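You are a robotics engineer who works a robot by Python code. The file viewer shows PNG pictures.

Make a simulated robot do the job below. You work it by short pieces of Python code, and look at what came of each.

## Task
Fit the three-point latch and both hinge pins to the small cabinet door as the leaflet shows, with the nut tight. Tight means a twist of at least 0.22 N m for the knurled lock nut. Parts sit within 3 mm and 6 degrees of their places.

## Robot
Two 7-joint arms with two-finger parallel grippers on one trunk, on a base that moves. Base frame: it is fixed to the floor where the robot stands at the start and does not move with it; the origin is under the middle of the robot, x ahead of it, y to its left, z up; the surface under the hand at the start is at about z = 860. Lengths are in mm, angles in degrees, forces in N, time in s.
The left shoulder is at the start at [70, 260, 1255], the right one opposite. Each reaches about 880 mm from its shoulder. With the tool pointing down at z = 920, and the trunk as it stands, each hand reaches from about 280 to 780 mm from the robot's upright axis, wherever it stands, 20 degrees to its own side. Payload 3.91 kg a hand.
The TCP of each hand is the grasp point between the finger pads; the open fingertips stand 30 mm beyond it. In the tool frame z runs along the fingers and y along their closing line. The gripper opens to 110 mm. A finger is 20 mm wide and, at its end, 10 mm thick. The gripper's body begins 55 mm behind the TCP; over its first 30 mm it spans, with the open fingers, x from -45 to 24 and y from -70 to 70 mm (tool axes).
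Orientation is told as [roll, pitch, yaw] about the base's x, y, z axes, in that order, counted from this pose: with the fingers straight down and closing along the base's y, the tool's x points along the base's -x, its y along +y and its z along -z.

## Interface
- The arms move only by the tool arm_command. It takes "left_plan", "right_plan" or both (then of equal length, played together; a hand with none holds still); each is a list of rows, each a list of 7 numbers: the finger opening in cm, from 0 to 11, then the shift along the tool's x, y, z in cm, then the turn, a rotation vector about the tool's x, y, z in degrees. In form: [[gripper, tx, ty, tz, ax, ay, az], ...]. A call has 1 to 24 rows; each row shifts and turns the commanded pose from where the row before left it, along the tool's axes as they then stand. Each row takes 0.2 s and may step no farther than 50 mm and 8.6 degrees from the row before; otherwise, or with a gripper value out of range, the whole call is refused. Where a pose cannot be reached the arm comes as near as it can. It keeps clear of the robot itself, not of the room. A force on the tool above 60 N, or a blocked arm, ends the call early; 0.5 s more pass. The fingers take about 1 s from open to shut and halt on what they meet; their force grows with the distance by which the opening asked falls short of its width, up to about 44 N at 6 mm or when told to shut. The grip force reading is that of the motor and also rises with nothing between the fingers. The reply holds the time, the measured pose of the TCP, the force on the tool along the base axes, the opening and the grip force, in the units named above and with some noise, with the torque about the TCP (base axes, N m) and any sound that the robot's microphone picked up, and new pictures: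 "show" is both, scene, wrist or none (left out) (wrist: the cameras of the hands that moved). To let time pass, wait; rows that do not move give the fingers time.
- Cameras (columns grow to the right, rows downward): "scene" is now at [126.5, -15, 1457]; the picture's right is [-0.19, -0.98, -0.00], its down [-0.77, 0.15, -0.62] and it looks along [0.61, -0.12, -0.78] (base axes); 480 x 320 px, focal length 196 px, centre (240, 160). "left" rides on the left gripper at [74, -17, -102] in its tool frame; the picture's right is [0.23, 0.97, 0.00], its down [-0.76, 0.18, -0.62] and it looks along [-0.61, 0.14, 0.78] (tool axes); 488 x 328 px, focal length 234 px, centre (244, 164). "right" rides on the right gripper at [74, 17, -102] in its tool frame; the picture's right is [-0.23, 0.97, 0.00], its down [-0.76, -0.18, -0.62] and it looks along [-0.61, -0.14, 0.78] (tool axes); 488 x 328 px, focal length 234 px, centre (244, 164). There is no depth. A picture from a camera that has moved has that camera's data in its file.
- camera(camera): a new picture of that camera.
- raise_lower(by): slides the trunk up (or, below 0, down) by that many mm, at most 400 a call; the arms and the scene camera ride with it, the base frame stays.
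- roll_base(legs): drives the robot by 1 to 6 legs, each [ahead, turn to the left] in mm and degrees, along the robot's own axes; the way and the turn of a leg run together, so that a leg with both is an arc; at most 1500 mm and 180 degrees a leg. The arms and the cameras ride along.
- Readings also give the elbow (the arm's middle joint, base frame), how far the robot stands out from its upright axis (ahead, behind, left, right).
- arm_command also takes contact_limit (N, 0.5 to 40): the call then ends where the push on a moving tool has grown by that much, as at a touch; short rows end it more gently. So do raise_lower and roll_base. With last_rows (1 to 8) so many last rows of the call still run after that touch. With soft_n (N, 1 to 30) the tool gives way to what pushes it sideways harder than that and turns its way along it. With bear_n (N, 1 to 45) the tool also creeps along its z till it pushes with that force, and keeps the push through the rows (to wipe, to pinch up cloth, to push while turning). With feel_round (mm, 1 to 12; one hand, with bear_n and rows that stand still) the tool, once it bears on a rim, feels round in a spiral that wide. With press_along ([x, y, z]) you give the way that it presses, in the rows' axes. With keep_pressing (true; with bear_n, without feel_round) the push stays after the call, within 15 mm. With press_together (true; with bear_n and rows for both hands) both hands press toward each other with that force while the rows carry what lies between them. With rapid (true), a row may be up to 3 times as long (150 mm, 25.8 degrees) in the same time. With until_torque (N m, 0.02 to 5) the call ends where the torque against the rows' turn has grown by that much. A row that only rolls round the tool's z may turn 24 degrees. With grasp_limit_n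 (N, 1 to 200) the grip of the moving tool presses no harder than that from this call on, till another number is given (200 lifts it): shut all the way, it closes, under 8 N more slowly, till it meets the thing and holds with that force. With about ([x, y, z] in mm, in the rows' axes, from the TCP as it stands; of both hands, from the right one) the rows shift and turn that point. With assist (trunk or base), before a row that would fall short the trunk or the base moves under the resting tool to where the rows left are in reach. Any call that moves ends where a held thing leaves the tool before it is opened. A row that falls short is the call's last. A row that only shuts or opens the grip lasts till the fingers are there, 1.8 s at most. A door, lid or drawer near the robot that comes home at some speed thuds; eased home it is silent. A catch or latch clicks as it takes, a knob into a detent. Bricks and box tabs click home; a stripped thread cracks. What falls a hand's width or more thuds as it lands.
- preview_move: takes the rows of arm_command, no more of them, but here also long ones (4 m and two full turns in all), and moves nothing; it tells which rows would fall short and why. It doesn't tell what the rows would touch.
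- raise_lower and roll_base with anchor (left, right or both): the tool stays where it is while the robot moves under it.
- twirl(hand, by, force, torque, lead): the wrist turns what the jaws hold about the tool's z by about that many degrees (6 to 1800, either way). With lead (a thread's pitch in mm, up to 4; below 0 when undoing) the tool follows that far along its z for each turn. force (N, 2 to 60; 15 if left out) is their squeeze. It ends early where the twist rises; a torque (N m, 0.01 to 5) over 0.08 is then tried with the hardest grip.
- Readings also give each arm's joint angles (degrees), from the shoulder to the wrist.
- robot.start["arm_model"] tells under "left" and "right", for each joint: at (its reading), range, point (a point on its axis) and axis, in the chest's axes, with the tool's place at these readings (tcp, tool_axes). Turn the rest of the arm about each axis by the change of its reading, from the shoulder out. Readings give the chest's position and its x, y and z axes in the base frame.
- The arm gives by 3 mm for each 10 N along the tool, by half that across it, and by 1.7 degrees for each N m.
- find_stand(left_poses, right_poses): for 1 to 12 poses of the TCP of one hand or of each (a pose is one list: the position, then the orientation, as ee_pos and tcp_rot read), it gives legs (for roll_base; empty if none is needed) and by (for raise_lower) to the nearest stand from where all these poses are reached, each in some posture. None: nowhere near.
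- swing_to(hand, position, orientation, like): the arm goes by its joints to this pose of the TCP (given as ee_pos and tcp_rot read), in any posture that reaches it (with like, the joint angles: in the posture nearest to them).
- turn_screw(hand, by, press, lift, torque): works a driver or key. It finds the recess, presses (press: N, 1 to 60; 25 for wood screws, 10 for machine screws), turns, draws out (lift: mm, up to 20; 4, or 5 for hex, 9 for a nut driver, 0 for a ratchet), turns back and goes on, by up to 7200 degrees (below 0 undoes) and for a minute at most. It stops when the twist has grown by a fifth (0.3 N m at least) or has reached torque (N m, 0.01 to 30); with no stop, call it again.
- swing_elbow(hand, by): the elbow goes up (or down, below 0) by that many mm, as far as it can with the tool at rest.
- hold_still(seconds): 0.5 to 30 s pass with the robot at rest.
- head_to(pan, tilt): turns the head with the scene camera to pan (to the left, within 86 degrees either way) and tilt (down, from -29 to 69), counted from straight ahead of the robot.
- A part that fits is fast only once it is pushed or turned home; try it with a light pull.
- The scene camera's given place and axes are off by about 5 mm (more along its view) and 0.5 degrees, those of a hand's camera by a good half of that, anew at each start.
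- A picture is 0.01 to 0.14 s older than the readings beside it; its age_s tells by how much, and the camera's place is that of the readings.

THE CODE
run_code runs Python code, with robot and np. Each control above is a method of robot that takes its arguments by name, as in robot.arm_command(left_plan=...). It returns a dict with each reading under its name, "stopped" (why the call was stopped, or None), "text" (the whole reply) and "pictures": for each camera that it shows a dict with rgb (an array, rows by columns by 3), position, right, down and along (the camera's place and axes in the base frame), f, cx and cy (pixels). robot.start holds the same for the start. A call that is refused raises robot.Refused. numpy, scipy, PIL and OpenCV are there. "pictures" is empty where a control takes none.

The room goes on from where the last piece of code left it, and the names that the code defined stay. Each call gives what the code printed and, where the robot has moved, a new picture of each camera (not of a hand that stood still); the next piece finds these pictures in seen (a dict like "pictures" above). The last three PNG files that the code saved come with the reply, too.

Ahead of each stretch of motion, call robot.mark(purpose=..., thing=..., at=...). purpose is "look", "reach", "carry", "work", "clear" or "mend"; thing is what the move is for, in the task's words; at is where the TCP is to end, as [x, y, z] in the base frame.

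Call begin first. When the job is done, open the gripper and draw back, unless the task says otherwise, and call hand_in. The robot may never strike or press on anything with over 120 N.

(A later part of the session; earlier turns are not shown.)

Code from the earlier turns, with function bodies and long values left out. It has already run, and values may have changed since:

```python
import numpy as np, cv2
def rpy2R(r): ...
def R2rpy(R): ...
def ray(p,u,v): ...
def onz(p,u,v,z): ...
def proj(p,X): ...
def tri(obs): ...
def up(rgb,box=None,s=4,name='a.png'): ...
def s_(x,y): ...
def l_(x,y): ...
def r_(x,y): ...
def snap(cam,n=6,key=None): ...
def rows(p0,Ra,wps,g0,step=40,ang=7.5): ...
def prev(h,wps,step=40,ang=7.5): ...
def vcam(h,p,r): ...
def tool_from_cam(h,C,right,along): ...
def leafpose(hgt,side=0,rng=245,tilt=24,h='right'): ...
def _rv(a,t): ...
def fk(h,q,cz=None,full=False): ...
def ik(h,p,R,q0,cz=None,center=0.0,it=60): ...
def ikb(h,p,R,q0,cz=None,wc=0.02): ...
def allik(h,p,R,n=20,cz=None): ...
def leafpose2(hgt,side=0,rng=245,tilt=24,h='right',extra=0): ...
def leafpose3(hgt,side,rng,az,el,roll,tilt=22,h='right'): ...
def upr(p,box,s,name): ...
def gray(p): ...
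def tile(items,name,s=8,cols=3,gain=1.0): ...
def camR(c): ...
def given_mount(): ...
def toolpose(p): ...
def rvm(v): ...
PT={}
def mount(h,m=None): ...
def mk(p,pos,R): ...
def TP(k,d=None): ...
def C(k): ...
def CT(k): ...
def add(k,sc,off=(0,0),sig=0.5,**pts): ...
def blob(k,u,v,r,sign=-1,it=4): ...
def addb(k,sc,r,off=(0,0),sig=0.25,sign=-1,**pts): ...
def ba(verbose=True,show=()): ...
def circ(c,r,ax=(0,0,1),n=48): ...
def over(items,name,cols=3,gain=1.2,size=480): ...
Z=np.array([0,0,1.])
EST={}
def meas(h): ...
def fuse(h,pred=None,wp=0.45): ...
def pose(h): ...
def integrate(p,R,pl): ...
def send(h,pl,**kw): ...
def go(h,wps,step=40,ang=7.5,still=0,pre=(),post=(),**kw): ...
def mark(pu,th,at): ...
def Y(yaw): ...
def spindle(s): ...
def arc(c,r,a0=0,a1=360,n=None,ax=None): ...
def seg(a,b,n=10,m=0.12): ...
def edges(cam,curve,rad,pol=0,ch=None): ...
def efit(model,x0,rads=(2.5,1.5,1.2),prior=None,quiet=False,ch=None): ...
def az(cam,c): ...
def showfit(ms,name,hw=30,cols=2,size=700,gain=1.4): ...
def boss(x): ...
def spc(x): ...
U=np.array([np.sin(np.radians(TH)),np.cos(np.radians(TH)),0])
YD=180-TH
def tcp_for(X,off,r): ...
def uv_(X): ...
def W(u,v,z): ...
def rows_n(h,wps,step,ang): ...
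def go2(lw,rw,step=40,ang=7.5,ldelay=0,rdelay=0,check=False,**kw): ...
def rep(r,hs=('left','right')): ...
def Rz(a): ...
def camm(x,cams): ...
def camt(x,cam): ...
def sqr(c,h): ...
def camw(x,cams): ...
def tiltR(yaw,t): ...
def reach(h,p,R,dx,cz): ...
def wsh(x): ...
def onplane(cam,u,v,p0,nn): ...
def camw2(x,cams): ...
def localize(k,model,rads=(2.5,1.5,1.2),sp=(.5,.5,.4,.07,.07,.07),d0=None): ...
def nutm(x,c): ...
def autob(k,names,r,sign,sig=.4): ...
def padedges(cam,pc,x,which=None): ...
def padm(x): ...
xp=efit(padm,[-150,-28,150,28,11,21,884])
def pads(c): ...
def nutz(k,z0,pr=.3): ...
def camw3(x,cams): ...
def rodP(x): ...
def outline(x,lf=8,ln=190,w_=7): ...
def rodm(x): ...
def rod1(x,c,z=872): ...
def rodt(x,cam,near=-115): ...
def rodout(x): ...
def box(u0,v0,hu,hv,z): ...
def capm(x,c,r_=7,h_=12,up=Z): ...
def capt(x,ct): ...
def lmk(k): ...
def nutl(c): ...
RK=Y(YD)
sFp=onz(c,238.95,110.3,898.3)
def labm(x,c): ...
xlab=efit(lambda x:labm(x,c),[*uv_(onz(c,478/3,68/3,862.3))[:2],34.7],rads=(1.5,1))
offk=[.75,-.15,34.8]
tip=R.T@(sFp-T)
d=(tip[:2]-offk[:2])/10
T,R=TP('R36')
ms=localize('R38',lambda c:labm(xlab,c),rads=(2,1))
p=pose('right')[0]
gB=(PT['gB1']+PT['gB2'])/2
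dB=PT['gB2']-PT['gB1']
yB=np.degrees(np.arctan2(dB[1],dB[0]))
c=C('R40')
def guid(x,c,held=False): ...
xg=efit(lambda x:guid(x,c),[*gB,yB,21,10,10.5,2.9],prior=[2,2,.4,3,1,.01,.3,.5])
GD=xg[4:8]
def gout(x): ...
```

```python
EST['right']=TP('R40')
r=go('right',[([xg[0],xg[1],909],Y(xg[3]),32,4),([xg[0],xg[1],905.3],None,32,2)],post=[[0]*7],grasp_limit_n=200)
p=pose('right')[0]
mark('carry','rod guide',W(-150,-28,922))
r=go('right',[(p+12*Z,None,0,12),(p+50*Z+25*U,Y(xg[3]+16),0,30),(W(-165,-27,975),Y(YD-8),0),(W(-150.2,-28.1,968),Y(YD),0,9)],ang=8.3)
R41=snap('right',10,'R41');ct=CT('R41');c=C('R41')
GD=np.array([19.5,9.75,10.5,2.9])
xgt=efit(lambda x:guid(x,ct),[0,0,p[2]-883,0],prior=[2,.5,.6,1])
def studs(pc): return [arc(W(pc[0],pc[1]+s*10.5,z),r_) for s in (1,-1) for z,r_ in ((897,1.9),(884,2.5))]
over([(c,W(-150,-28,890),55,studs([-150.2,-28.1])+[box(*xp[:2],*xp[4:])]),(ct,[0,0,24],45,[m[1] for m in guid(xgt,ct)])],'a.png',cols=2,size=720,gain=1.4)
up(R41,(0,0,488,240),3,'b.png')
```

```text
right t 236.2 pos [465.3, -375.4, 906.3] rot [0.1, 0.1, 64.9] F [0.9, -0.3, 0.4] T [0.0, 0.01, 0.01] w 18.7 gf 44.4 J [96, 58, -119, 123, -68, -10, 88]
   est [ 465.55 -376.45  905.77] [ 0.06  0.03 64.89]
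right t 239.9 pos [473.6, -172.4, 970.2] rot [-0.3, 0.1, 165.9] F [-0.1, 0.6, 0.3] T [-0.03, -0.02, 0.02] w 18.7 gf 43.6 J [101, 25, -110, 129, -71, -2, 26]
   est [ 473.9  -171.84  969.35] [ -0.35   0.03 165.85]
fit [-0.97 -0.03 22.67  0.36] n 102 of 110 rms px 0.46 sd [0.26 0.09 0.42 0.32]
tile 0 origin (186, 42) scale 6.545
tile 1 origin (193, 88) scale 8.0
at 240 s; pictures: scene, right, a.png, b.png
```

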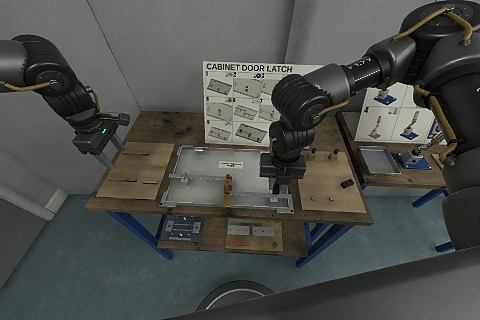

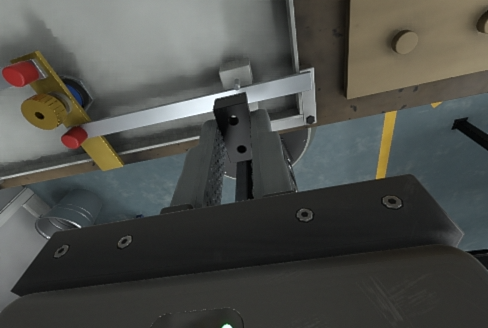

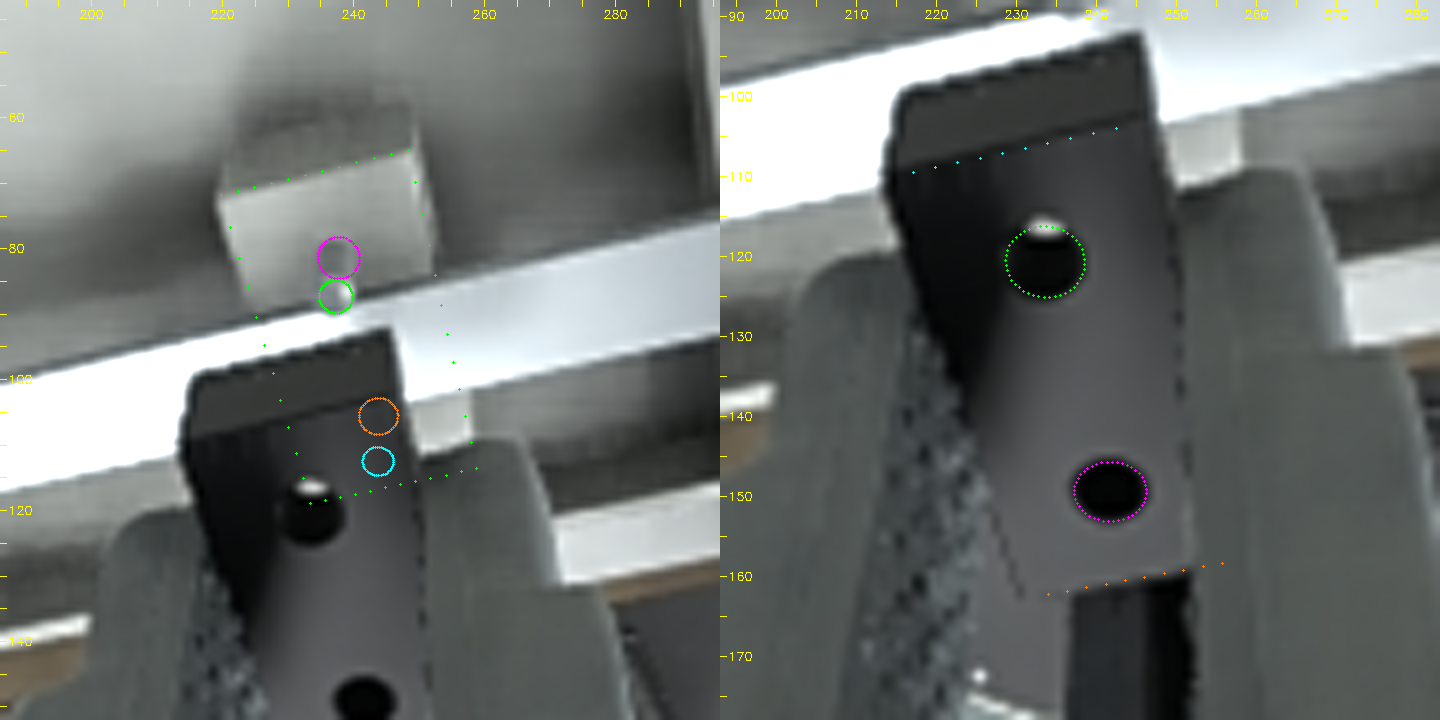

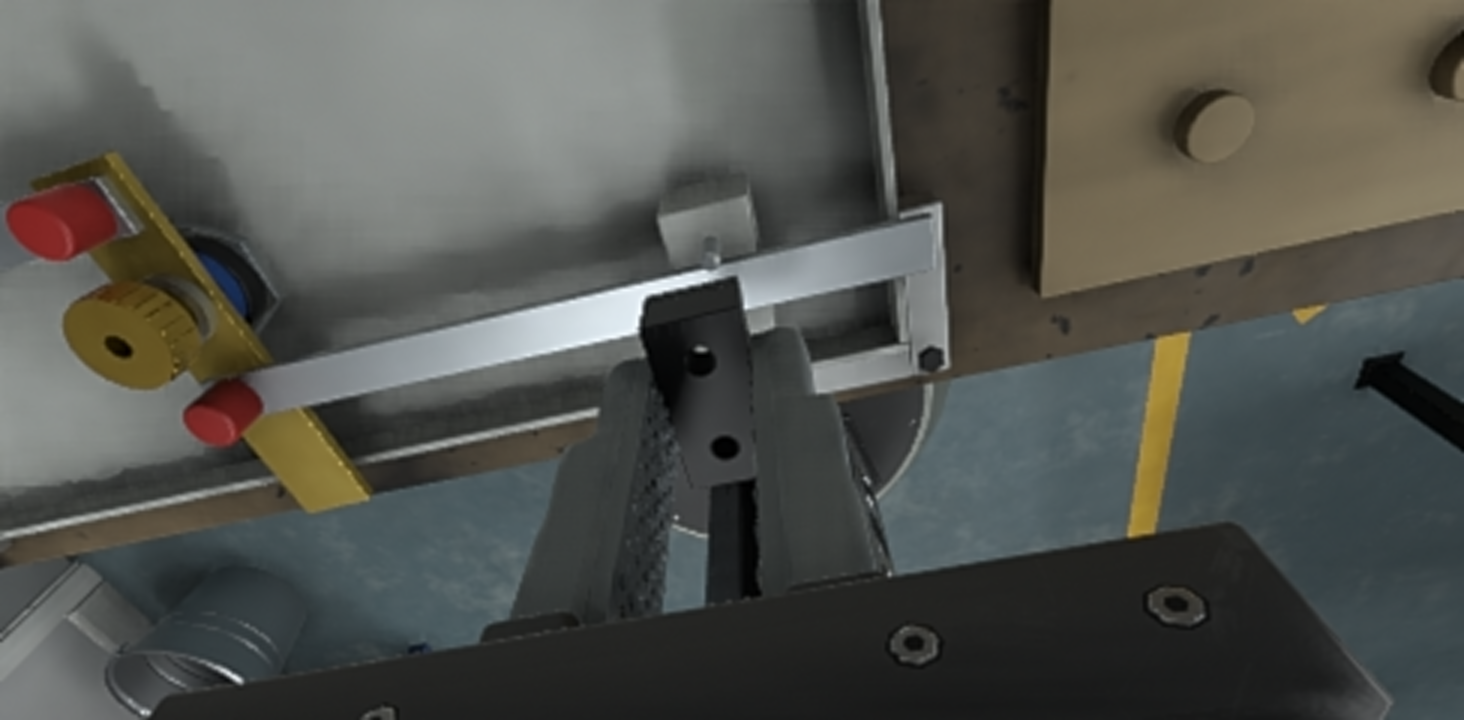

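```python
EST['right']=TP('R41')
def lmR(x,c):
    return [(c,arc(W(x[0],x[1],909),3.15)),(c,seg(W(-40,x[2],888.4),W(-130,x[3],888.4),30)),(c,seg(W(-168,x[4],888.4),W(-198,x[5],888.4),12)),(c,seg(W(x[6],-50,868),W(x[7],15,868),30)),(c,arc(W(x[8],x[9],871),3.8))]
b0=uv_(onz(c,1041/3,280/3,868));print(b0)
xlm=efit(lambda x:lmR(x,c),[*uv_(PT['nutS'])[:2],-21,-21,-21,-21,b0[0],b0[0],*uv_(PT['sNR'])[:2]],rads=(1.5,1))
offg=[-.95,-.05,33];RG=Y(YD+.2);pcR=W(-150.05,-28.1,897)
r=go('right',[(tcp_for(pcR+12*Z,offg,RG),RG,0,9),(tcp_for(pcR+3*Z,offg,RG),RG,0,3)])
R42=snap('right',10,'R42');ms=localize('R42',lambda c:lmR(xlm,c),rads=(2,1))
T,R=TP('R42');tip=R.T@(pcR-T);print(tip,R2rpy(R))
over([(C('R42'),(200,100),200,[m[1] for m in ms]),(C('R42'),W(-150,-15,890),30,studs([-150.05,-28.1])+[box(*xp[:2],*xp[4:])])],'a.png',cols=2,size=740,gain=1.3)
```

```text
[-240.31  -55.04  868.  ]
fit [  -0.12   -0.36  -21.77  -21.94  -22.04  -21.97 -240.38 -240.27 -206.57  -72.05] n 158 of 162 rms px 0.26 sd [0.11 0.09 0.2  0.19 0.28 0.29 0.2  0.18 0.16 0.19]
right t 241.5 pos [475.2, -173.1, 934.1] rot [0.3, -0.1, 165.8] F [0.6, 0.3, -0.5] T [0.03, 0.0, -0.03] w 18.7 gf 44.3 J [97, 24, -114, 126, -70, -6, 23]
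   est [ 475.48 -173.11  933.36] [  0.13  -0.07 165.97]
fit [-0.13 -0.26  0.02 -0.   -0.01  0.04] n 124 of 162 rms px 0.27 sd [0.11 0.14 0.1  0.06 0.07 0.05]
[-1.54 -0.12 36.68] [  0.24  -0.11 165.9 ]
tile 0 origin (0, -100) scale 1.85
tile 1 origin (204, 73) scale 12.333
at 242 s; pictures: scene, right, a.png
```

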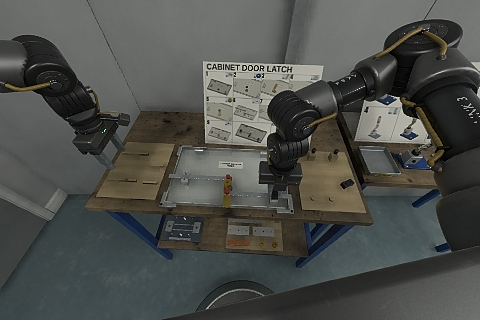

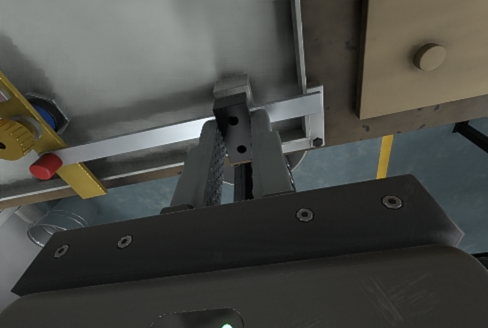

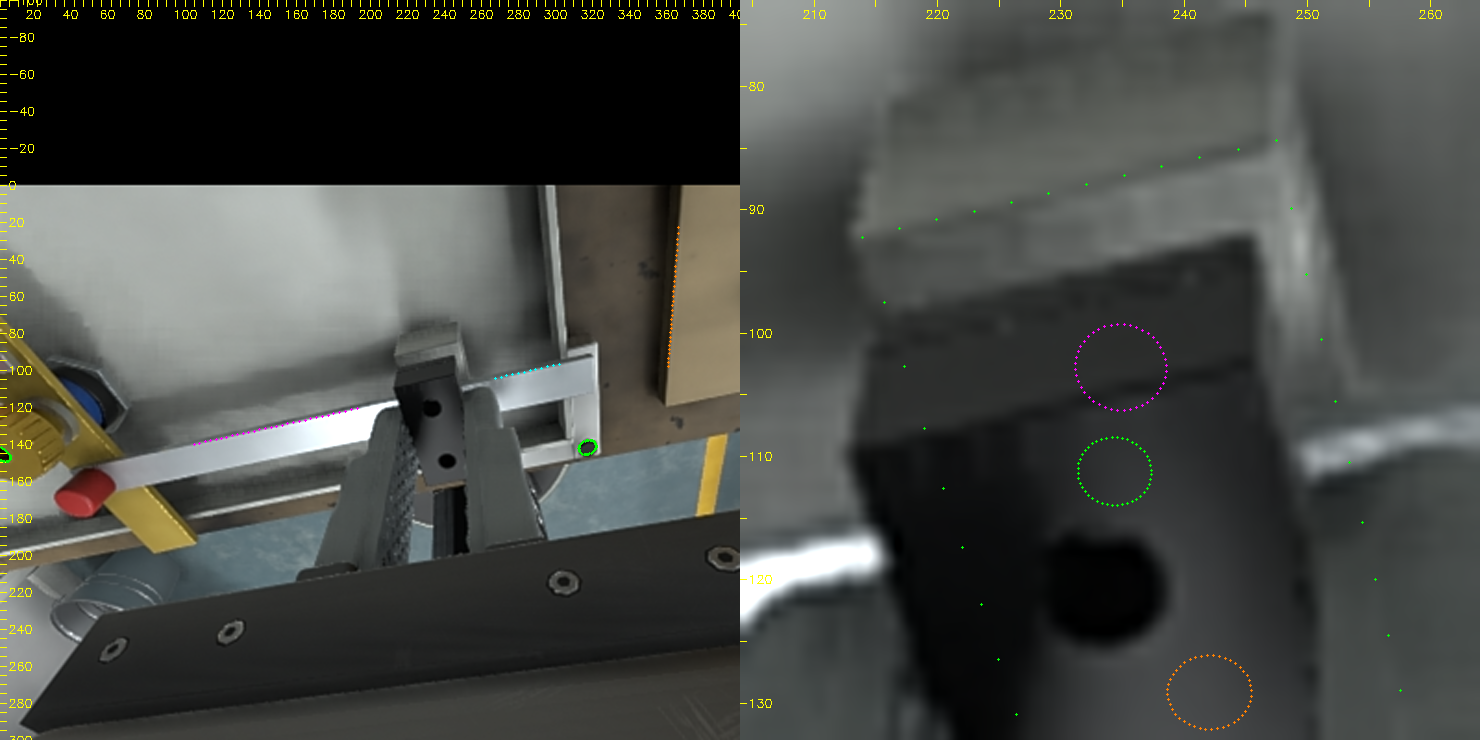

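```python
d=(tip[:2]-offg[:2])/10
r=send('right',[[0,d[0],d[1],.08,0,0,0]]+[[0,0,0,.1,0,0,0]]*16,contact_limit=4)
R43=snap('right',10,'R43');ms=localize('R43',lambda c:lmR(xlm,c),rads=(2,1))
T,R=TP('R43');print(T,R.T@(pcR-T));ct=CT('R43')
over([(ct,[0,0,28],48,[m[1] for m in guid(xgt,ct)])],'a.png',cols=1,size=720,gain=1.6)
```

```text
right t 244.5 pos [475.1, -173.7, 923.3] rot [0.3, 0.0, 166.3] F [-1.1, 1.4, -1.8] T [0.09, -0.12, 0.03] w 18.7 gf 44.1 J [96, 24, -114, 125, -69, -8, 22]
  NOTE: stopped in row 12 (right hand): the force on the tool changed by as much as was asked; the commanded pose now lies on the row's line, as far along as the tool got {'heard': 'snap'}
   est [ 474.93 -173.8   923.55] [  0.21  -0.04 166.33]
fit [ 0.11  0.97 -0.28  0.03 -0.    0.03] n 102 of 162 rms px 0.24 sd [0.25 0.16 0.4  0.08 0.07 0.06]
[ 475.04 -172.83  923.27] [-0.83  0.23 26.28]
tile 0 origin (190, 82) scale 7.5
at 244 s; pictures: scene, right, a.png
```

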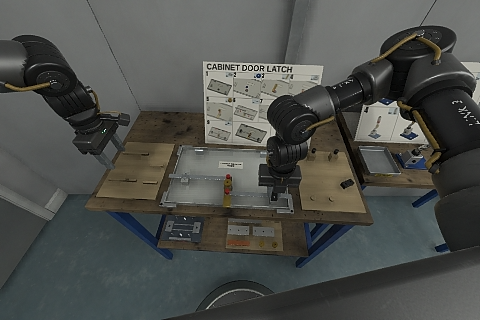

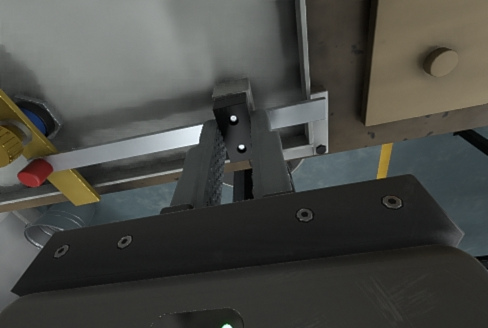

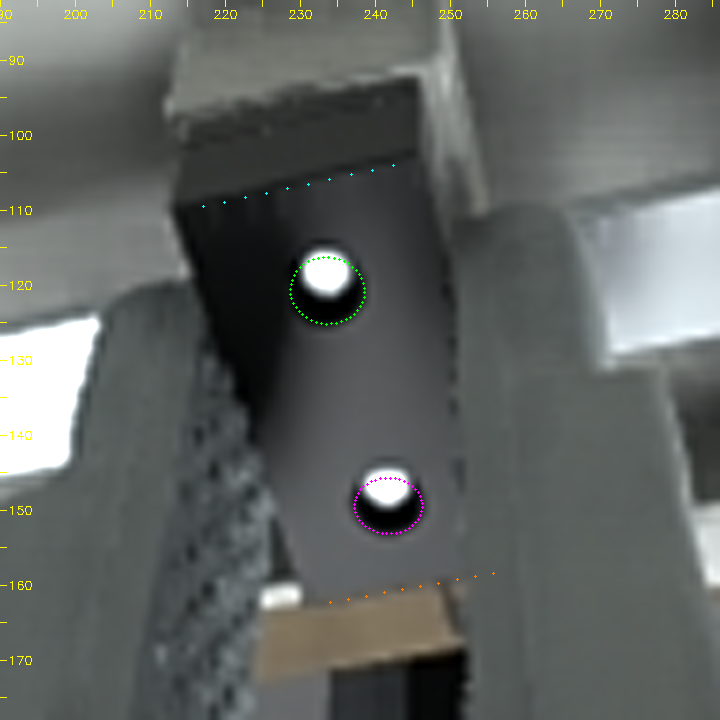

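```python
mark('work','rod guide',[T[0],T[1],922])
r=send('right',[[0,0,0,.12,0,0,0]]*12,contact_limit=18)
R44=snap('right',8,'R44');ms=localize('R44',lambda c:lmR(xlm,c),rads=(2,1));print(TP('R44')[0])
r=send('right',[[0,0,0,-.11,0,0,0]]*2+[[0]*7]*3)
R45=snap('right',8,'R45');ms=localize('R45',lambda c:lmR(xlm,c),rads=(2,1));print(TP('R45')[0])
for k in ('R43','R44','R45'): print(proj(C(k),W(-100,-22,888.4)),proj(C(k),W(-240,0,868)))
over([(CT(k),[0,0,28],48,[m[1] for m in guid(xgt,ct)]) for k in ('R44','R45')],'a.png',cols=2,size=600,gain=1.6)
```

```text
right t 246.6 pos [475.2, -173.7, 923.3] rot [0.3, 0.0, 166.4] F [-3.5, 0.8, -0.2] T [0.1, 0.0, 0.05] w 18.7 gf 44.6 J [96, 24, -114, 125, -69, -8, 22]
  NOTE: stopped in row 8 (right hand): the force on the tool changed by as much as was asked; the commanded pose now lies on the row's line, as far along as the tool got {}
   est [ 475.01 -173.85  923.55] [  0.22  -0.03 166.39]
fit [ 0.09  1.01 -0.2   0.02 -0.02  0.01] n 101 of 162 rms px 0.21 sd [0.22 0.14 0.36 0.07 0.07 0.05]
[ 475.1  -172.83  923.35]
right t 247.6 pos [475.2, -173.7, 923.3] rot [0.3, 0.0, 166.4] F [-1.4, 0.2, -2.1] T [0.05, -0.09, 0.01] w 18.7 gf 43.9 J [96, 24, -114, 125, -70, -8, 22]
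  NOTE: None {'left_mean force': [0.23, -0.1, 0.36], 'right_mean force': [-1.84, 0.9, -3.34]}
   est [ 475.01 -173.8   923.55] [  0.22  -0.03 166.39]
fit [ 0.07  0.96 -0.22  0.02 -0.03  0.01] n 102 of 162 rms px 0.22 sd [0.23 0.14 0.36 0.07 0.08 0.05]
[ 475.08 -172.84  923.33]
[163.56 132.71] [373.66  39.14]
[163.62 132.73] [373.57  39.35]
[163.59 132.73] [373.55  39.33]
tile 0 origin (190, 82) scale 6.25
tile 1 origin (190, 82) scale 6.25
at 248 s; pictures: scene, a.png
```

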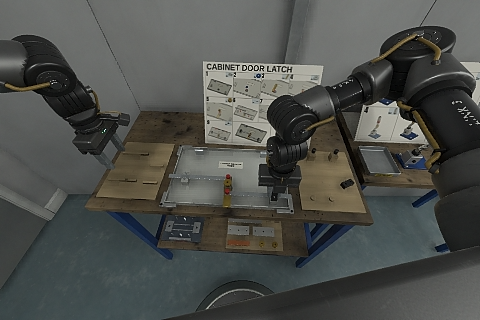

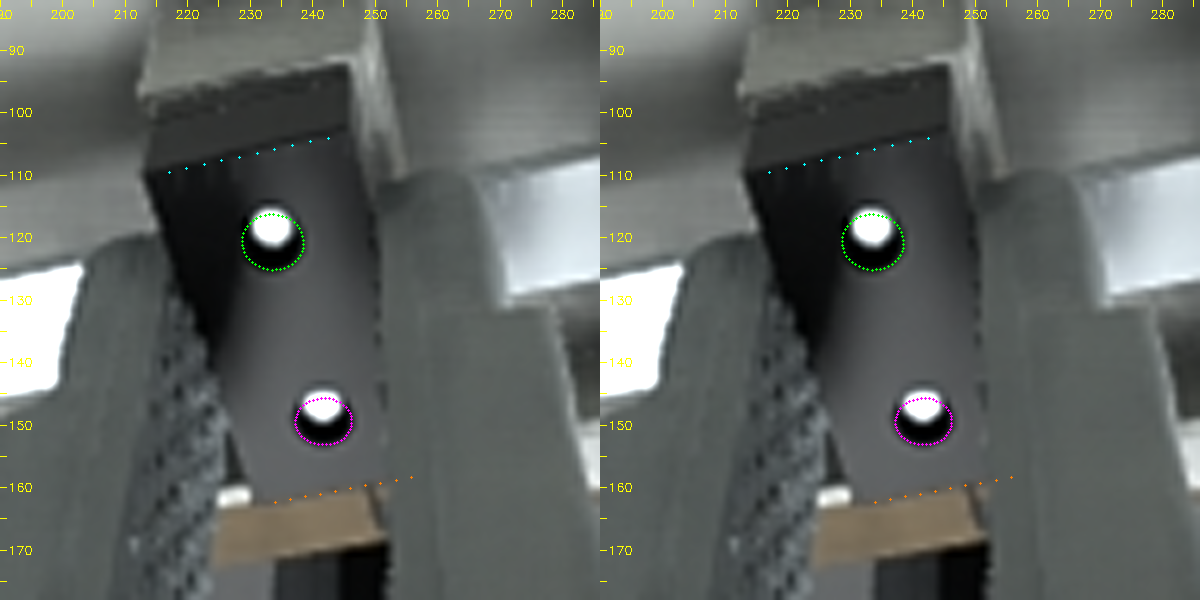

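```python
p=pose('right')[0];gA=(PT['gA1']+PT['gA2'])/2;dA=PT['gA2']-PT['gA1'];yA=np.degrees(np.arctan2(dA[1],dA[0]));print(gA,yA)
mark('clear','rod guide',p+40*Z)
r=go('right',[(p+18*Z,None,32,20),(p+42*Z-15*U,None,32)],pre=[[3.2,0,0,.06,0,0,0]])
R46=snap('right',10,'R46')
mark('reach','second rod guide',[gA[0],gA[1],905])
r=go('right',[(gA+80*Z+25*U,Y(yA),32),(gA+55*Z,None,32,20),(gA+35*Z,None,32,7)],ang=8.3)
R47=snap('right',10,'R47');c=C('R47')
xg=efit(lambda x:guid(x,c),[*gA,yA],rads=(4,2,1.2),prior=[3,3,.4,3]);print(TP('R47')[0])
over([(C('R46'),W(-150,-28,895),50,[]),(c,gA,50,[m[1] for m in guid(xg,c)]+[gout(xg)])],'a.png',cols=2,size=700,gain=1.4)
def reachb(h,p,R,b,cz=1253):
    A=Rz(-b[2]);R=rpy2R(R) if np.ndim(R)==1 else R
    return reach(h,A@(np.array(p)-[b[0],b[1],0]),A@R,0,cz)
tests=[('guideL',W(150,28,923),Y(YD)),('guideLup',W(150,28,970),Y(YD)),
('pinL',W(85,150,905),tiltR(YD-90,-45)),('pinL0',W(40,150,905),tiltR(YD-90,-45)),('pinLx',W(85,150,905),tiltR(YD+90,45)),('pinR',W(-85,150,905),tiltR(YD-90,45)),('pinR0',W(-40,150,905),tiltR(YD-90,45)),('pinR30',W(-45,150,910),tiltR(YD-90,30)),
('pick1',W(-320,148,930),tiltR(YD-90,-45)),('pick1_60',W(-320,148,925),tiltR(YD-90,-60)),('pick2',W(-400,148,930),tiltR(YD-90,-45)),('pickF',W(-381,130,930),tiltR(YD-180,-45)),('pickF60',W(-381,125,925),tiltR(YD-180,-60))]
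for nme,p,R in tests:
    R_=rpy2R(R) if np.ndim(R)==1 else R
    print(nme.ljust(8),'z.u %5.2f x.z %5.2f'%(R_[:,2]@U,R_[2,0]),end='')
    for b in [(72,0,0),(72,0,12),(72,0,22),(110,8,22),(72,0,32)]:
        q,er,mg=reachb('right',p,R,b);print(' | e%3.0f m%3.0f %4.0f %4.0f %4.0f'%(er,mg,q[1],q[4],q[6]),end='')
    print()
```

```text
[ 474.06 -435.82  883.26] 103.18816556760176
right t 249.0 pos [471.4, -188.2, 967.9] rot [0.2, 0.1, 166.3] F [-0.3, -1.2, 0.4] T [0.03, 0.0, -0.01] w 32.7 gf 0.0 J [101, 27, -111, 130, -72, -2, 24]
   est [ 471.12 -188.69  967.66] [  0.14   0.04 166.31]
right t 252.0 pos [472.5, -435.6, 918.8] rot [0.2, 0.4, 103.0] F [0.4, 0.0, -0.4] T [0.0, 0.0, 0.03] w 32.7 gf 0.1 J [100, 65, -119, 118, -70, -6, 37]
   est [ 473.54 -435.98  918.43] [  0.1    0.18 103.09]
fit [ 474.62 -436.37  884.32  103.41] n 109 of 110 rms px 0.19 sd [0.06 0.27 0.49 0.29]
[ 473.12 -436.1   918.58]
tile 0 origin (169, 57) scale 7.0
tile 1 origin (186, 75) scale 7.0
guideL   z.u  0.00 x.z  0.00 | e  0 m  1  -22  -68    4 | e  0 m 18   -5  -61   20 | e  0 m 24    9  -60   29 | e  0 m 25    9  -59   36 | e  0 m 24   23  -60   35
guideLup z.u  0.00 x.z  0.00 | e  0 m  2  -21  -67    8 | e  0 m 19   -4  -61   23 | e  0 m 25    9  -59   31 | e  0 m 25    9  -59   39 | e  0 m 23   23  -61   37
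pinL     z.u  0.71 x.z -0.71 | e  0 m 39   16  -35   67 | e  0 m 51   35  -33   71 | e  0 m 46   51  -31   73 | e  0 m 38   54  -32   74 | e  0 m 37   66  -29   73
pinL0    z.u  0.71 x.z -0.71 | e  0 m 46   23  -35   66 | e  0 m 51   42  -33   69 | e  0 m 42   57  -31   70 | e  0 m 34   60  -32   71 | e  0 m 34   72  -29   70
pinLx    z.u  0.71 x.z  0.71 | e  0 m 39   16  -34 -112 | e  0 m 51   35  -33 -109 | e  0 m 46   51  -31 -107 | e  0 m 38   54  -31 -106 | e  0 m 37   66  -29 -107
pinR     z.u -0.71 x.z  0.71 | e 46 m  0  -18  -84   75 | e299 m  0  -11  -84 -172 | e  0 m  0    8  -84   90 | e  0 m  2   11  -82  100 | e  0 m  1   25  -83   99
pinR0    z.u -0.71 x.z  0.71 | e 64 m  0  -22  -84   74 | e314 m  0  -12  -84 -172 | e282 m  0   -1  -84 -172 | e  0 m  1    4  -83   96 | e  0 m  1   18  -83   96
pinR30   z.u -0.50 x.z  0.50 | e324 m  0  -22  -84 -172 | e  0 m  6   -2  -78   84 | e  0 m  8   15  -76   95 | e  0 m  9   17  -75  104 | e  0 m  8   31  -76  102
pick1    z.u  0.71 x.z -0.71 | e  0 m 43   65  -41   44 | e  0 m 46   84  -38   44 | e  0 m 43  100  -16   49 | e  0 m 38  104   -9   48 | e  0 m 38  109   25   60
pick1_60 z.u  0.87 x.z -0.87 | e  0 m 53   66  -31   42 | e  0 m 54   84  -21   45 | e  0 m 51   96   16   59 | e  0 m 47   99   24   58 | e  0 m 36  101   48   70
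pick2    z.u  0.71 x.z -0.71 | e  0 m 39   69  -45   34 | e  0 m 42   88  -42   33 | e  0 m 44  103   -8   46 | e  0 m 40  107    7   49 | e  0 m 40  107   38   65
pickF    z.u  0.00 x.z -0.71 | e  0 m 20   72  -42  130 | e  0 m 14   91  -18  121 | e  0 m 11  103   22  107 | e  0 m  7  104   41   91 | e  0 m 11  107   52   96
pickF60  z.u  0.00 x.z -0.87 | e  0 m 19   70   33   64 | e  0 m 14   22  -26   48 | e 56 m  0   72  -84  172 | e 59 m  0   69  -84  172 | e 73 m  0  118  -84  172
at 252 s; pictures: scene, right, a.png
```

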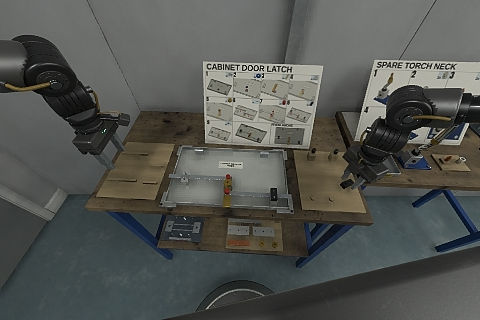

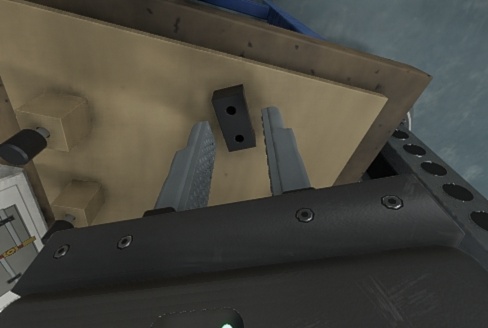

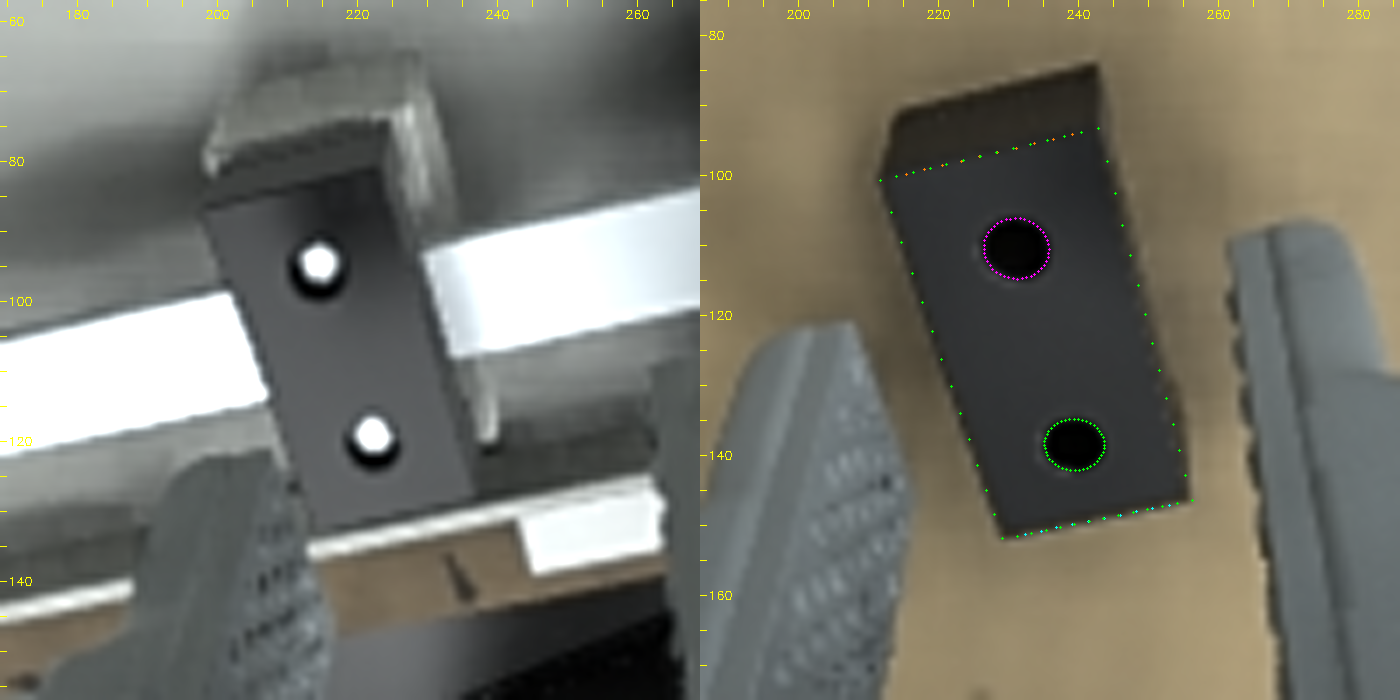

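```python
EST['right']=TP('R47')
r=go('right',[([xg[0],xg[1],910],Y(xg[3]),32,4.5),([xg[0],xg[1],906.3],None,32,2)],post=[[0]*7])
p=pose('right')[0];pcL=W(149.7,27.65,897)
mark('carry','second rod guide',pcL+26*Z)
B=np.array([72,0.5,0]);pre_=B+Rz(-15)@(pcL+75*Z-B)
r=go('right',[(p+12*Z,None,0,12),(p+55*Z+25*U,Y(xg[3]+8),0,30),(pre_,Y(YD-15),0)],ang=8.3)
R48=snap('right',10,'R48')
r=robot.roll_base(legs=[[0,15]]);rep(r);print(r['robot x, y, heading'],r['chest position'],r['chest axes']);fuse('left');fuse('right')
R49=snap('right',10,'R49');ct=CT('R49');c=C('R49');print(uv_(TP('R49')[0]))
xgt=efit(lambda x:guid(x,ct),[0,0,p[2]-884,0],prior=[2,.5,.6,1])
over([(c,W(150,28,890),55,studs([149.7,27.65])+[box(*xp[2:4],*xp[4:])]),(ct,[0,0,24],45,[m[1] for m in guid(xgt,ct)])],'a.png',cols=2,size=720,gain=1.4)
up(R49,(0,0,488,240),3,'b.png');up(R48,(0,0,488,240),3,'c.png')
```

```text
right t 253.8 pos [475.8, -437.1, 905.6] rot [0.0, -0.2, 103.5] F [0.1, 0.0, -0.4] T [-0.01, 0.02, -0.03] w 18.8 gf 43.7 J [98, 65, -120, 116, -68, -7, 35]
   est [ 474.98 -436.81  905.78] [ -0.    -0.13 103.48]
right t 256.9 pos [609.5, -36.2, 970.4] rot [-0.1, 0.2, 151.1] F [0.2, -0.2, -0.3] T [0.0, -0.01, 0.0] w 18.8 gf 44.4 J [100, 2, -111, 84, -70, 12, 21]
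   est [609.25 -35.51 970.16] [ -0.04   0.17 151.01]
left t 258.6 pos [546.6, 427.8, 1010.0] rot [-0.1, -0.1, 90.7] F [0.2, 0.6, -0.1] T [-0.01, -0.02, -0.02] w 60.2 gf 0.1 J [111, 30, -126, 92, -65, 17, -135]
right t 258.6 pos [598.8, 105.1, 971.3] rot [0.1, 0.3, 165.8] F [-0.5, 0.1, 0.1] T [0.01, 0.02, 0.0] w 18.8 gf 44.3 J [100, 2, -111, 84, -70, 12, 21]
[69.7, -1.4, 14.9] [69.8, 0.9, 1250.8] [[0.9664, 0.2571, 0.0001], [-0.2571, 0.9664, -0.0008], [-0.0003, 0.0007, 1.0]]
[149.71  26.14 970.69]
fit [-0.23 -0.18 21.88 -0.46] n 105 of 110 rms px 0.37 sd [0.22 0.09 0.37 0.36]
tile 0 origin (183, 40) scale 6.545
tile 1 origin (193, 88) scale 8.0
at 259 s; pictures: scene, right, left, a.png, b.png, c.png
```

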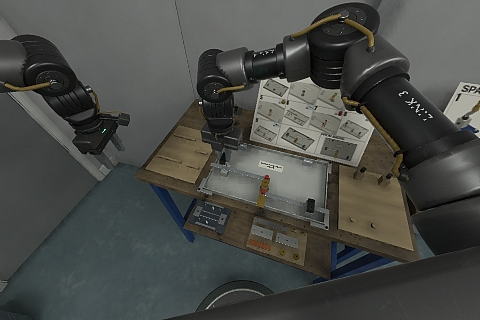

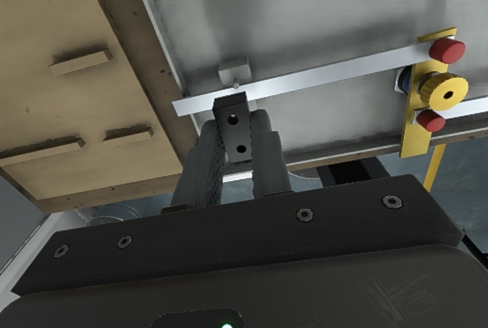

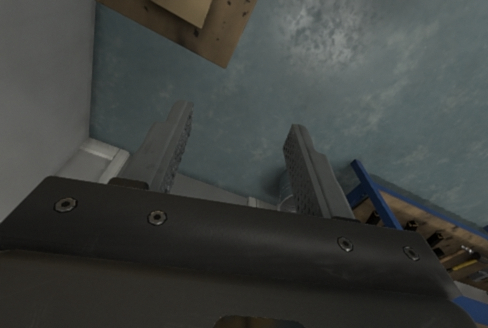

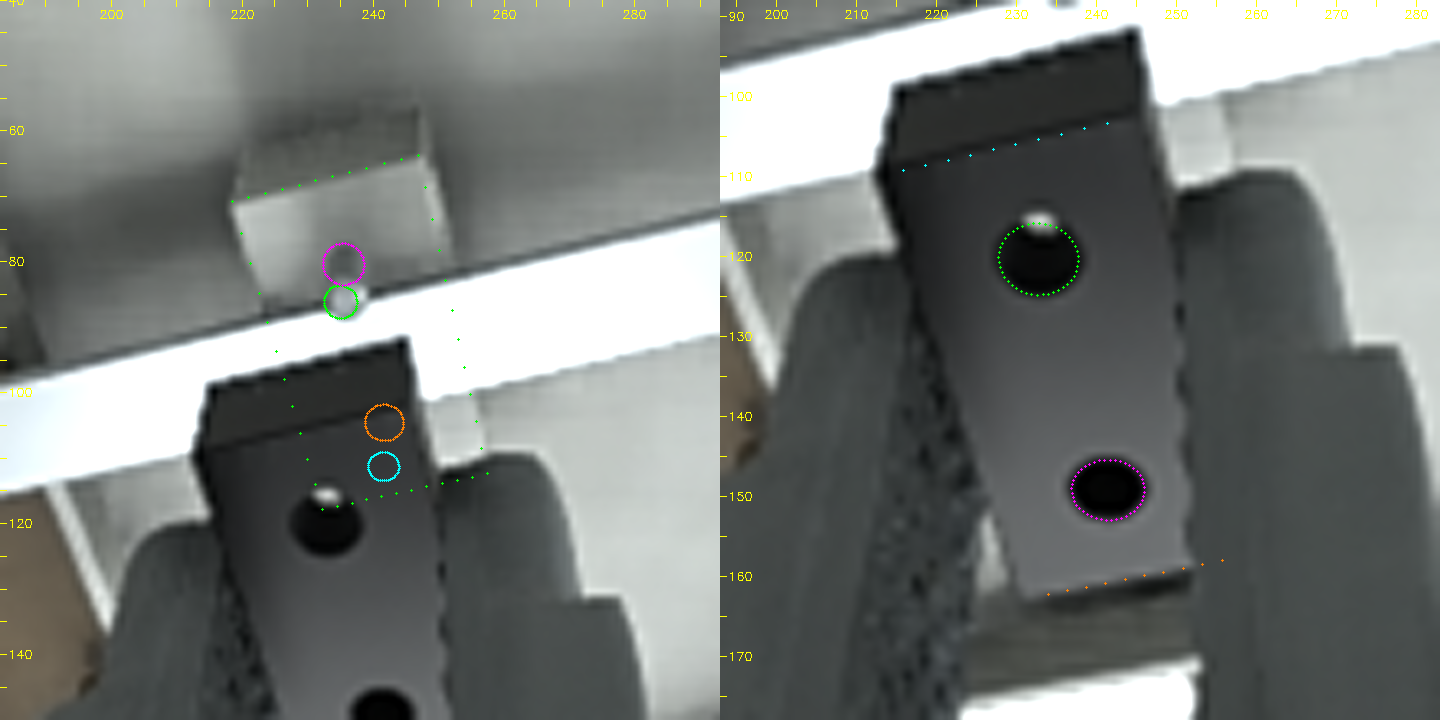

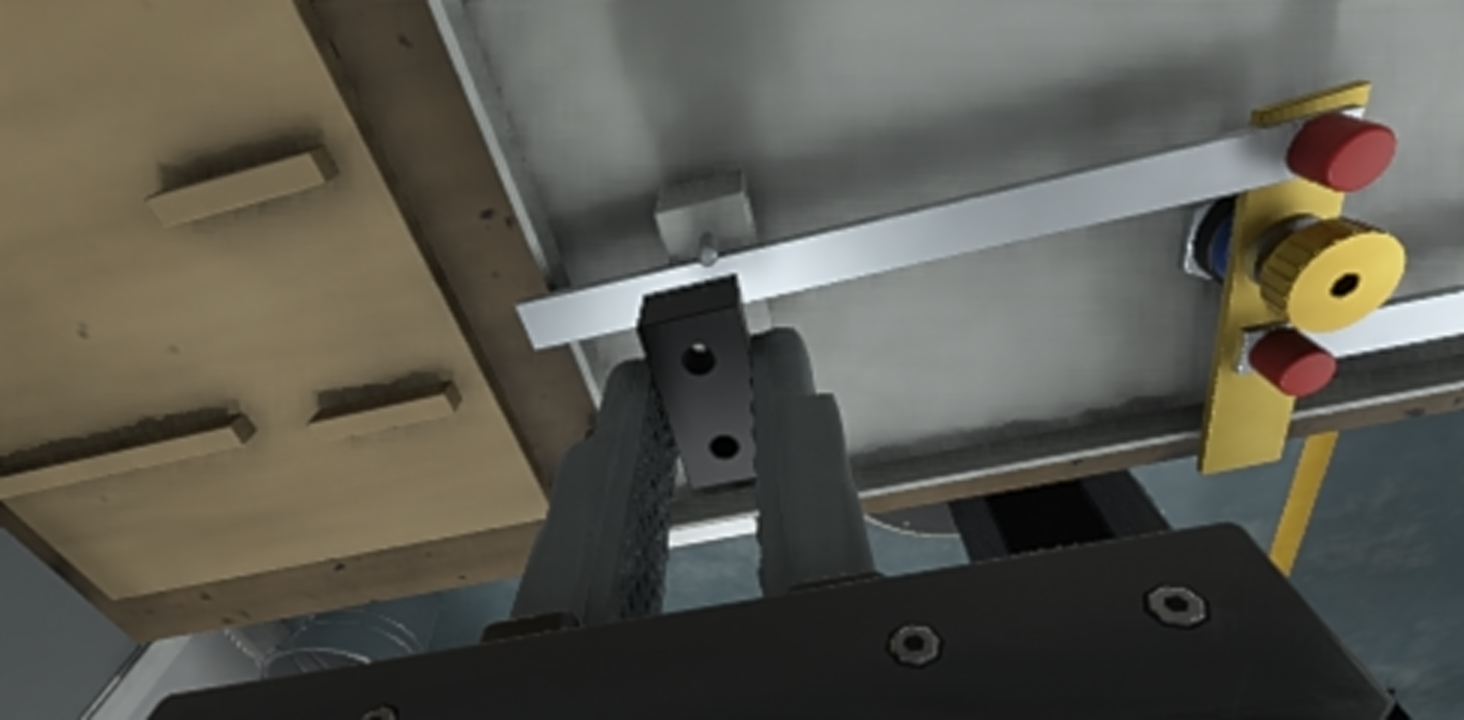

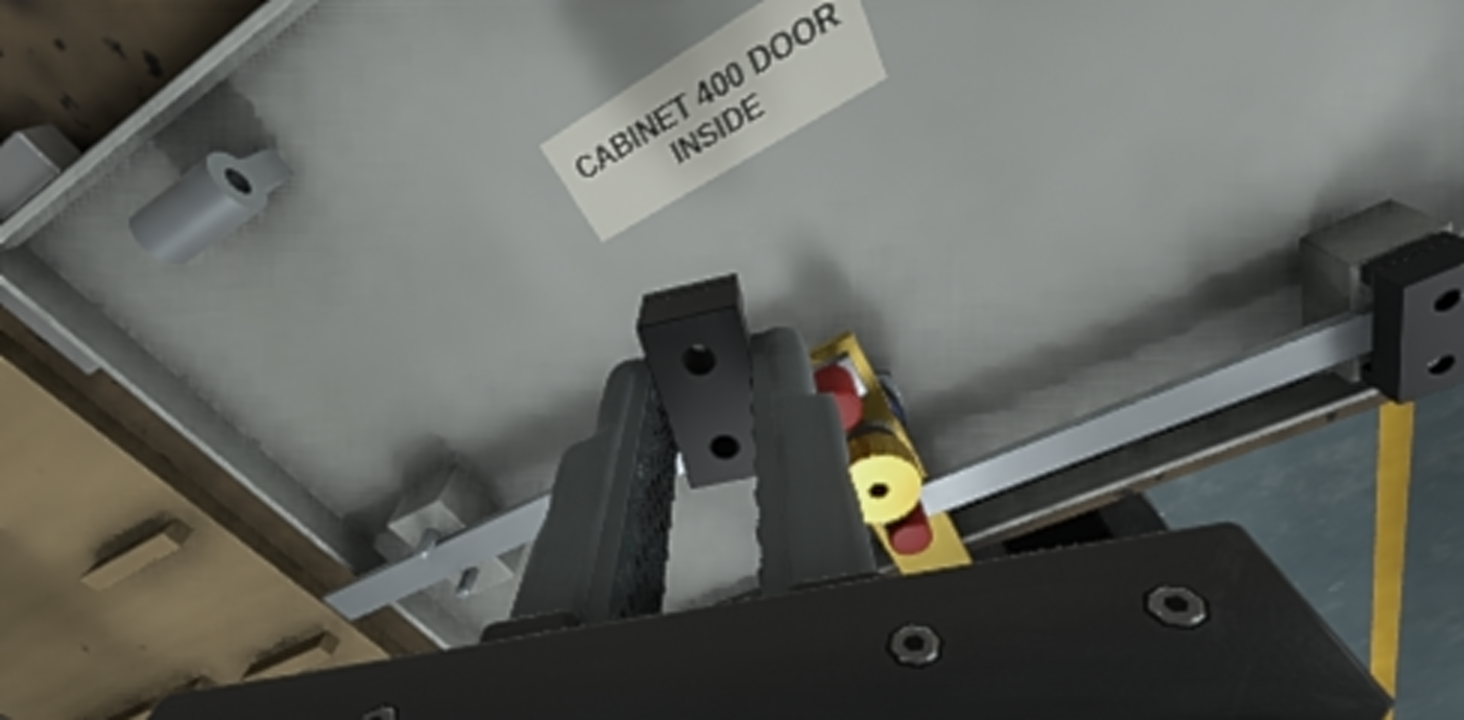

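```python
EST['right']=TP('R49');pcL=W(149.3,27.65,897)
def lmL(x,c):
    return [(c,seg(W(40,x[0],888.4),W(130,x[1],888.4),30)),(c,seg(W(168,x[2],888.4),W(202,x[3],888.4),12)),(c,seg(W(x[4],22,888.4),W(x[4],34,888.4),10)),(c,seg(W(x[5],-20,868),W(x[6],70,868),30))]
b0=uv_(onz(c,440/3,272/3,868));e0=uv_(onz(c,525/3,328/3,888.4));print(b0,e0)
xlm=efit(lambda x:lmL(x,c),[34.7,34.7,34.7,34.7,e0[0],b0[0],b0[0]],rads=(1.5,1))
offg=[-.25,-.15,33];RG=Y(YD-.2)
r=go('right',[(tcp_for(pcL+12*Z,offg,RG),RG,0,9),(tcp_for(pcL+3.5*Z,offg,RG),RG,0,3)])
R50=snap('right',10,'R50');ms=localize('R50',lambda c:lmL(xlm,c),rads=(2.5,1))
T,R=TP('R50');tip=R.T@(pcL-T);print(tip,R2rpy(R))
d=(tip[:2]-offg[:2])/10;assert np.abs(d).max()<.3
r=send('right',[[0,d[0],d[1],.05,0,0,0]]+[[0,0,0,.1,0,0,0]]*16,contact_limit=4)
R51=snap('right',10,'R51');ms2=localize('R51',lambda c:lmL(xlm,c),rads=(2,1))
T,R=TP('R51');print(T,R.T@(pcL-T));ct=CT('R51')
over([(C('R50'),(240,100),200,[m[1] for m in ms]),(ct,[0,0,28],48,[m[1] for m in guid(xgt,ct)])],'a.png',cols=2,size=720,gain=1.4)
```

```text
[230.56  42.54 868.  ] [204.88  27.88 888.4 ]
fit [ 34.41  34.47  34.52  34.65 204.82 229.4  229.38] n 82 of 82 rms px 0.12 sd [0.17 0.17 0.29 0.29 0.15 0.26 0.25]
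right t 260.3 pos [602.2, 105.5, 933.8] rot [0.1, 0.3, 165.8] F [0.0, -1.0, 0.6] T [0.01, 0.0, 0.03] w 18.8 gf 44.3 J [96, 1, -113, 81, -68, 9, 20]
   est [601.53 104.48 933.57] [  0.03   0.11 165.75]
fit [ 0.04 -0.6  -0.07  0.01  0.   -0.01] n 75 of 82 rms px 0.23 sd [0.14 0.31 0.4  0.07 0.07 0.05]
[-0.49  0.87 36.55] [  0.05   0.19 165.78]
right t 262.5 pos [601.8, 104.0, 928.4] rot [0.0, 0.3, 165.8] F [-1.1, 0.3, -0.9] T [-0.04, -0.05, -0.02] w 18.8 gf 44.0 J [96, 1, -113, 81, -68, 9, 20]
  NOTE: stopped in row 8 (right hand): the force on the tool changed by as much as was asked; the commanded pose now lies on the row's line, as far along as the tool got {}
   est [602.34 103.75 928.59] [ -0.02   0.2  165.81]
fit [-0.94  0.28  0.2   0.    0.01 -0.03] n 72 of 82 rms px 0.13 sd [0.17 0.36 0.48 0.07 0.07 0.05]
[601.4  104.03 928.78] [-0.31  0.28 31.78]
tile 0 origin (40, -100) scale 1.8
tile 1 origin (190, 82) scale 7.5
at 262 s; pictures: scene, right, a.png
```

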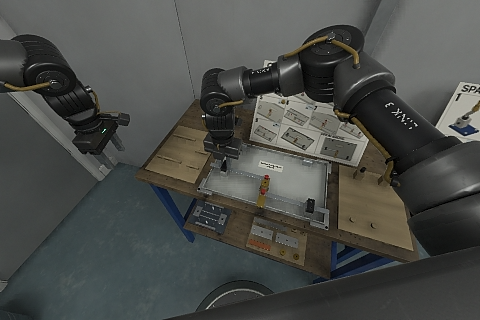

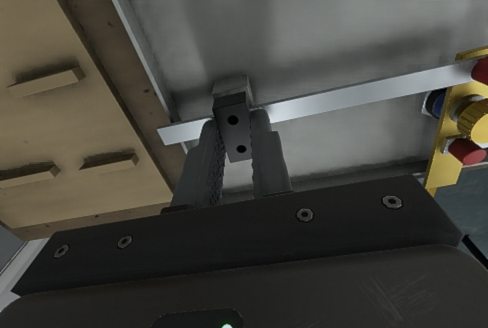

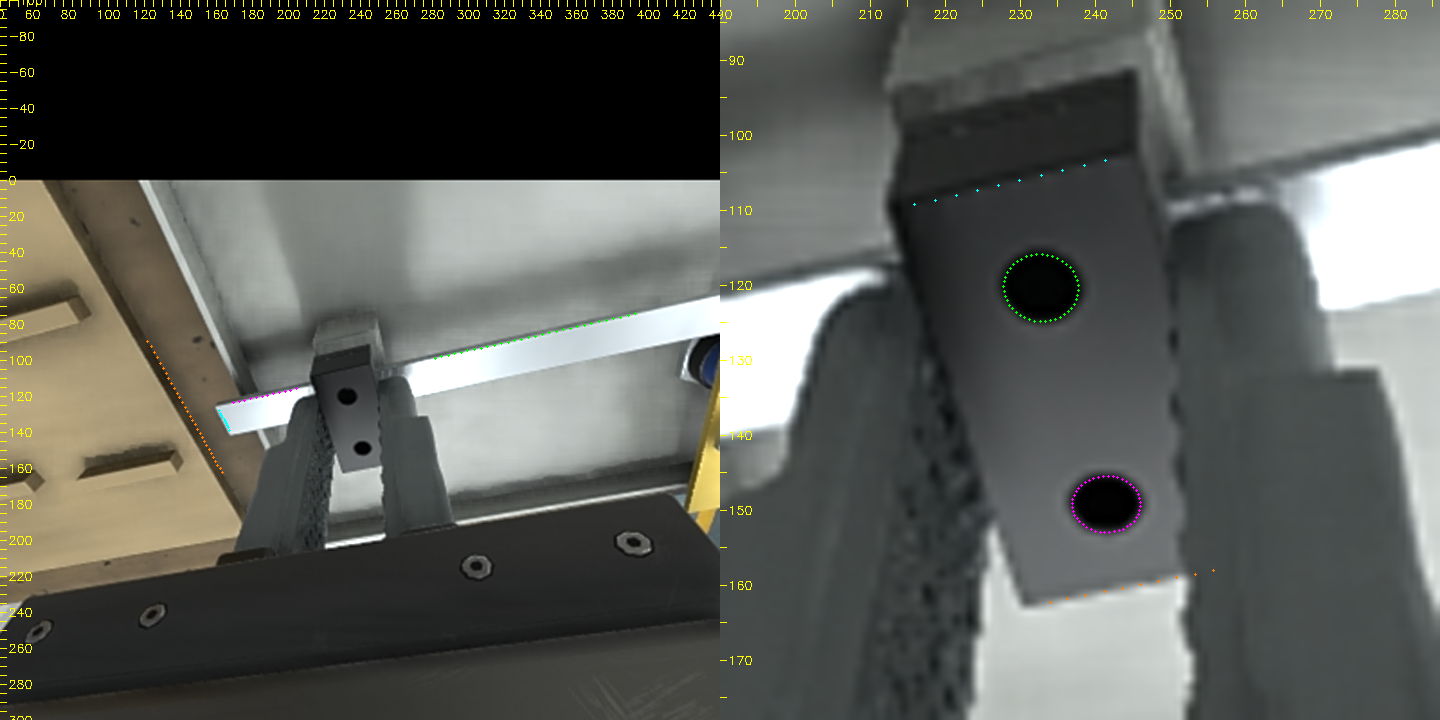

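```python
def padtop(x,c,z=884.3):
    u0,v0=x[:2];hu,hv=11.9,20.9
    return [(c,seg(W(u0-hu,v0+hv,z),W(u0+hu,v0+hv,z),16)),(c,seg(W(u0-hu,v0+hv,z),W(u0-hu,v0+10,z),10)),(c,seg(W(u0+hu,v0+hv,z),W(u0+hu,v0+hv,866),10))]
its=[]
for k,pc,gx in [('R43',[-150,-28.1],[-.97,-.03]),('R42',[-150,-28.1],[-.97,-.03]),('R51',[149.3,27.65],[-.23,-.18])]:
    c=C(k);x=efit(lambda x:padtop(x,c),pc,rads=(1.5,1));T,R=TP(k);print(k,R.T@(W(*x,884.3)-T)-[*gx,0])
    its.append((c,W(x[0],x[1]+18,884),26,[m[1] for m in padtop(x,c)]))
over(its,'a.png',gain=1.8)
```

```text
fit [-149.68  -28.17] n 19 of 36 rms px 0.23 sd [0.15 0.13]
R43 [ 0.09 -0.15 38.97]
fit [-149.86  -28.09] n 28 of 36 rms px 0.59 sd [0.17 0.15]
R42 [-0.53 -0.33 49.38]
fit [148.84  27.54] n 22 of 36 rms px 0.41 sd [0.11 0.14]
R51 [-0.23  0.93 44.48]
tile 0 origin (205, 72) scale 9.231
tile 1 origin (206, 66) scale 9.231
tile 2 origin (207, 67) scale 9.231
at 262 s; pictures: a.png
```

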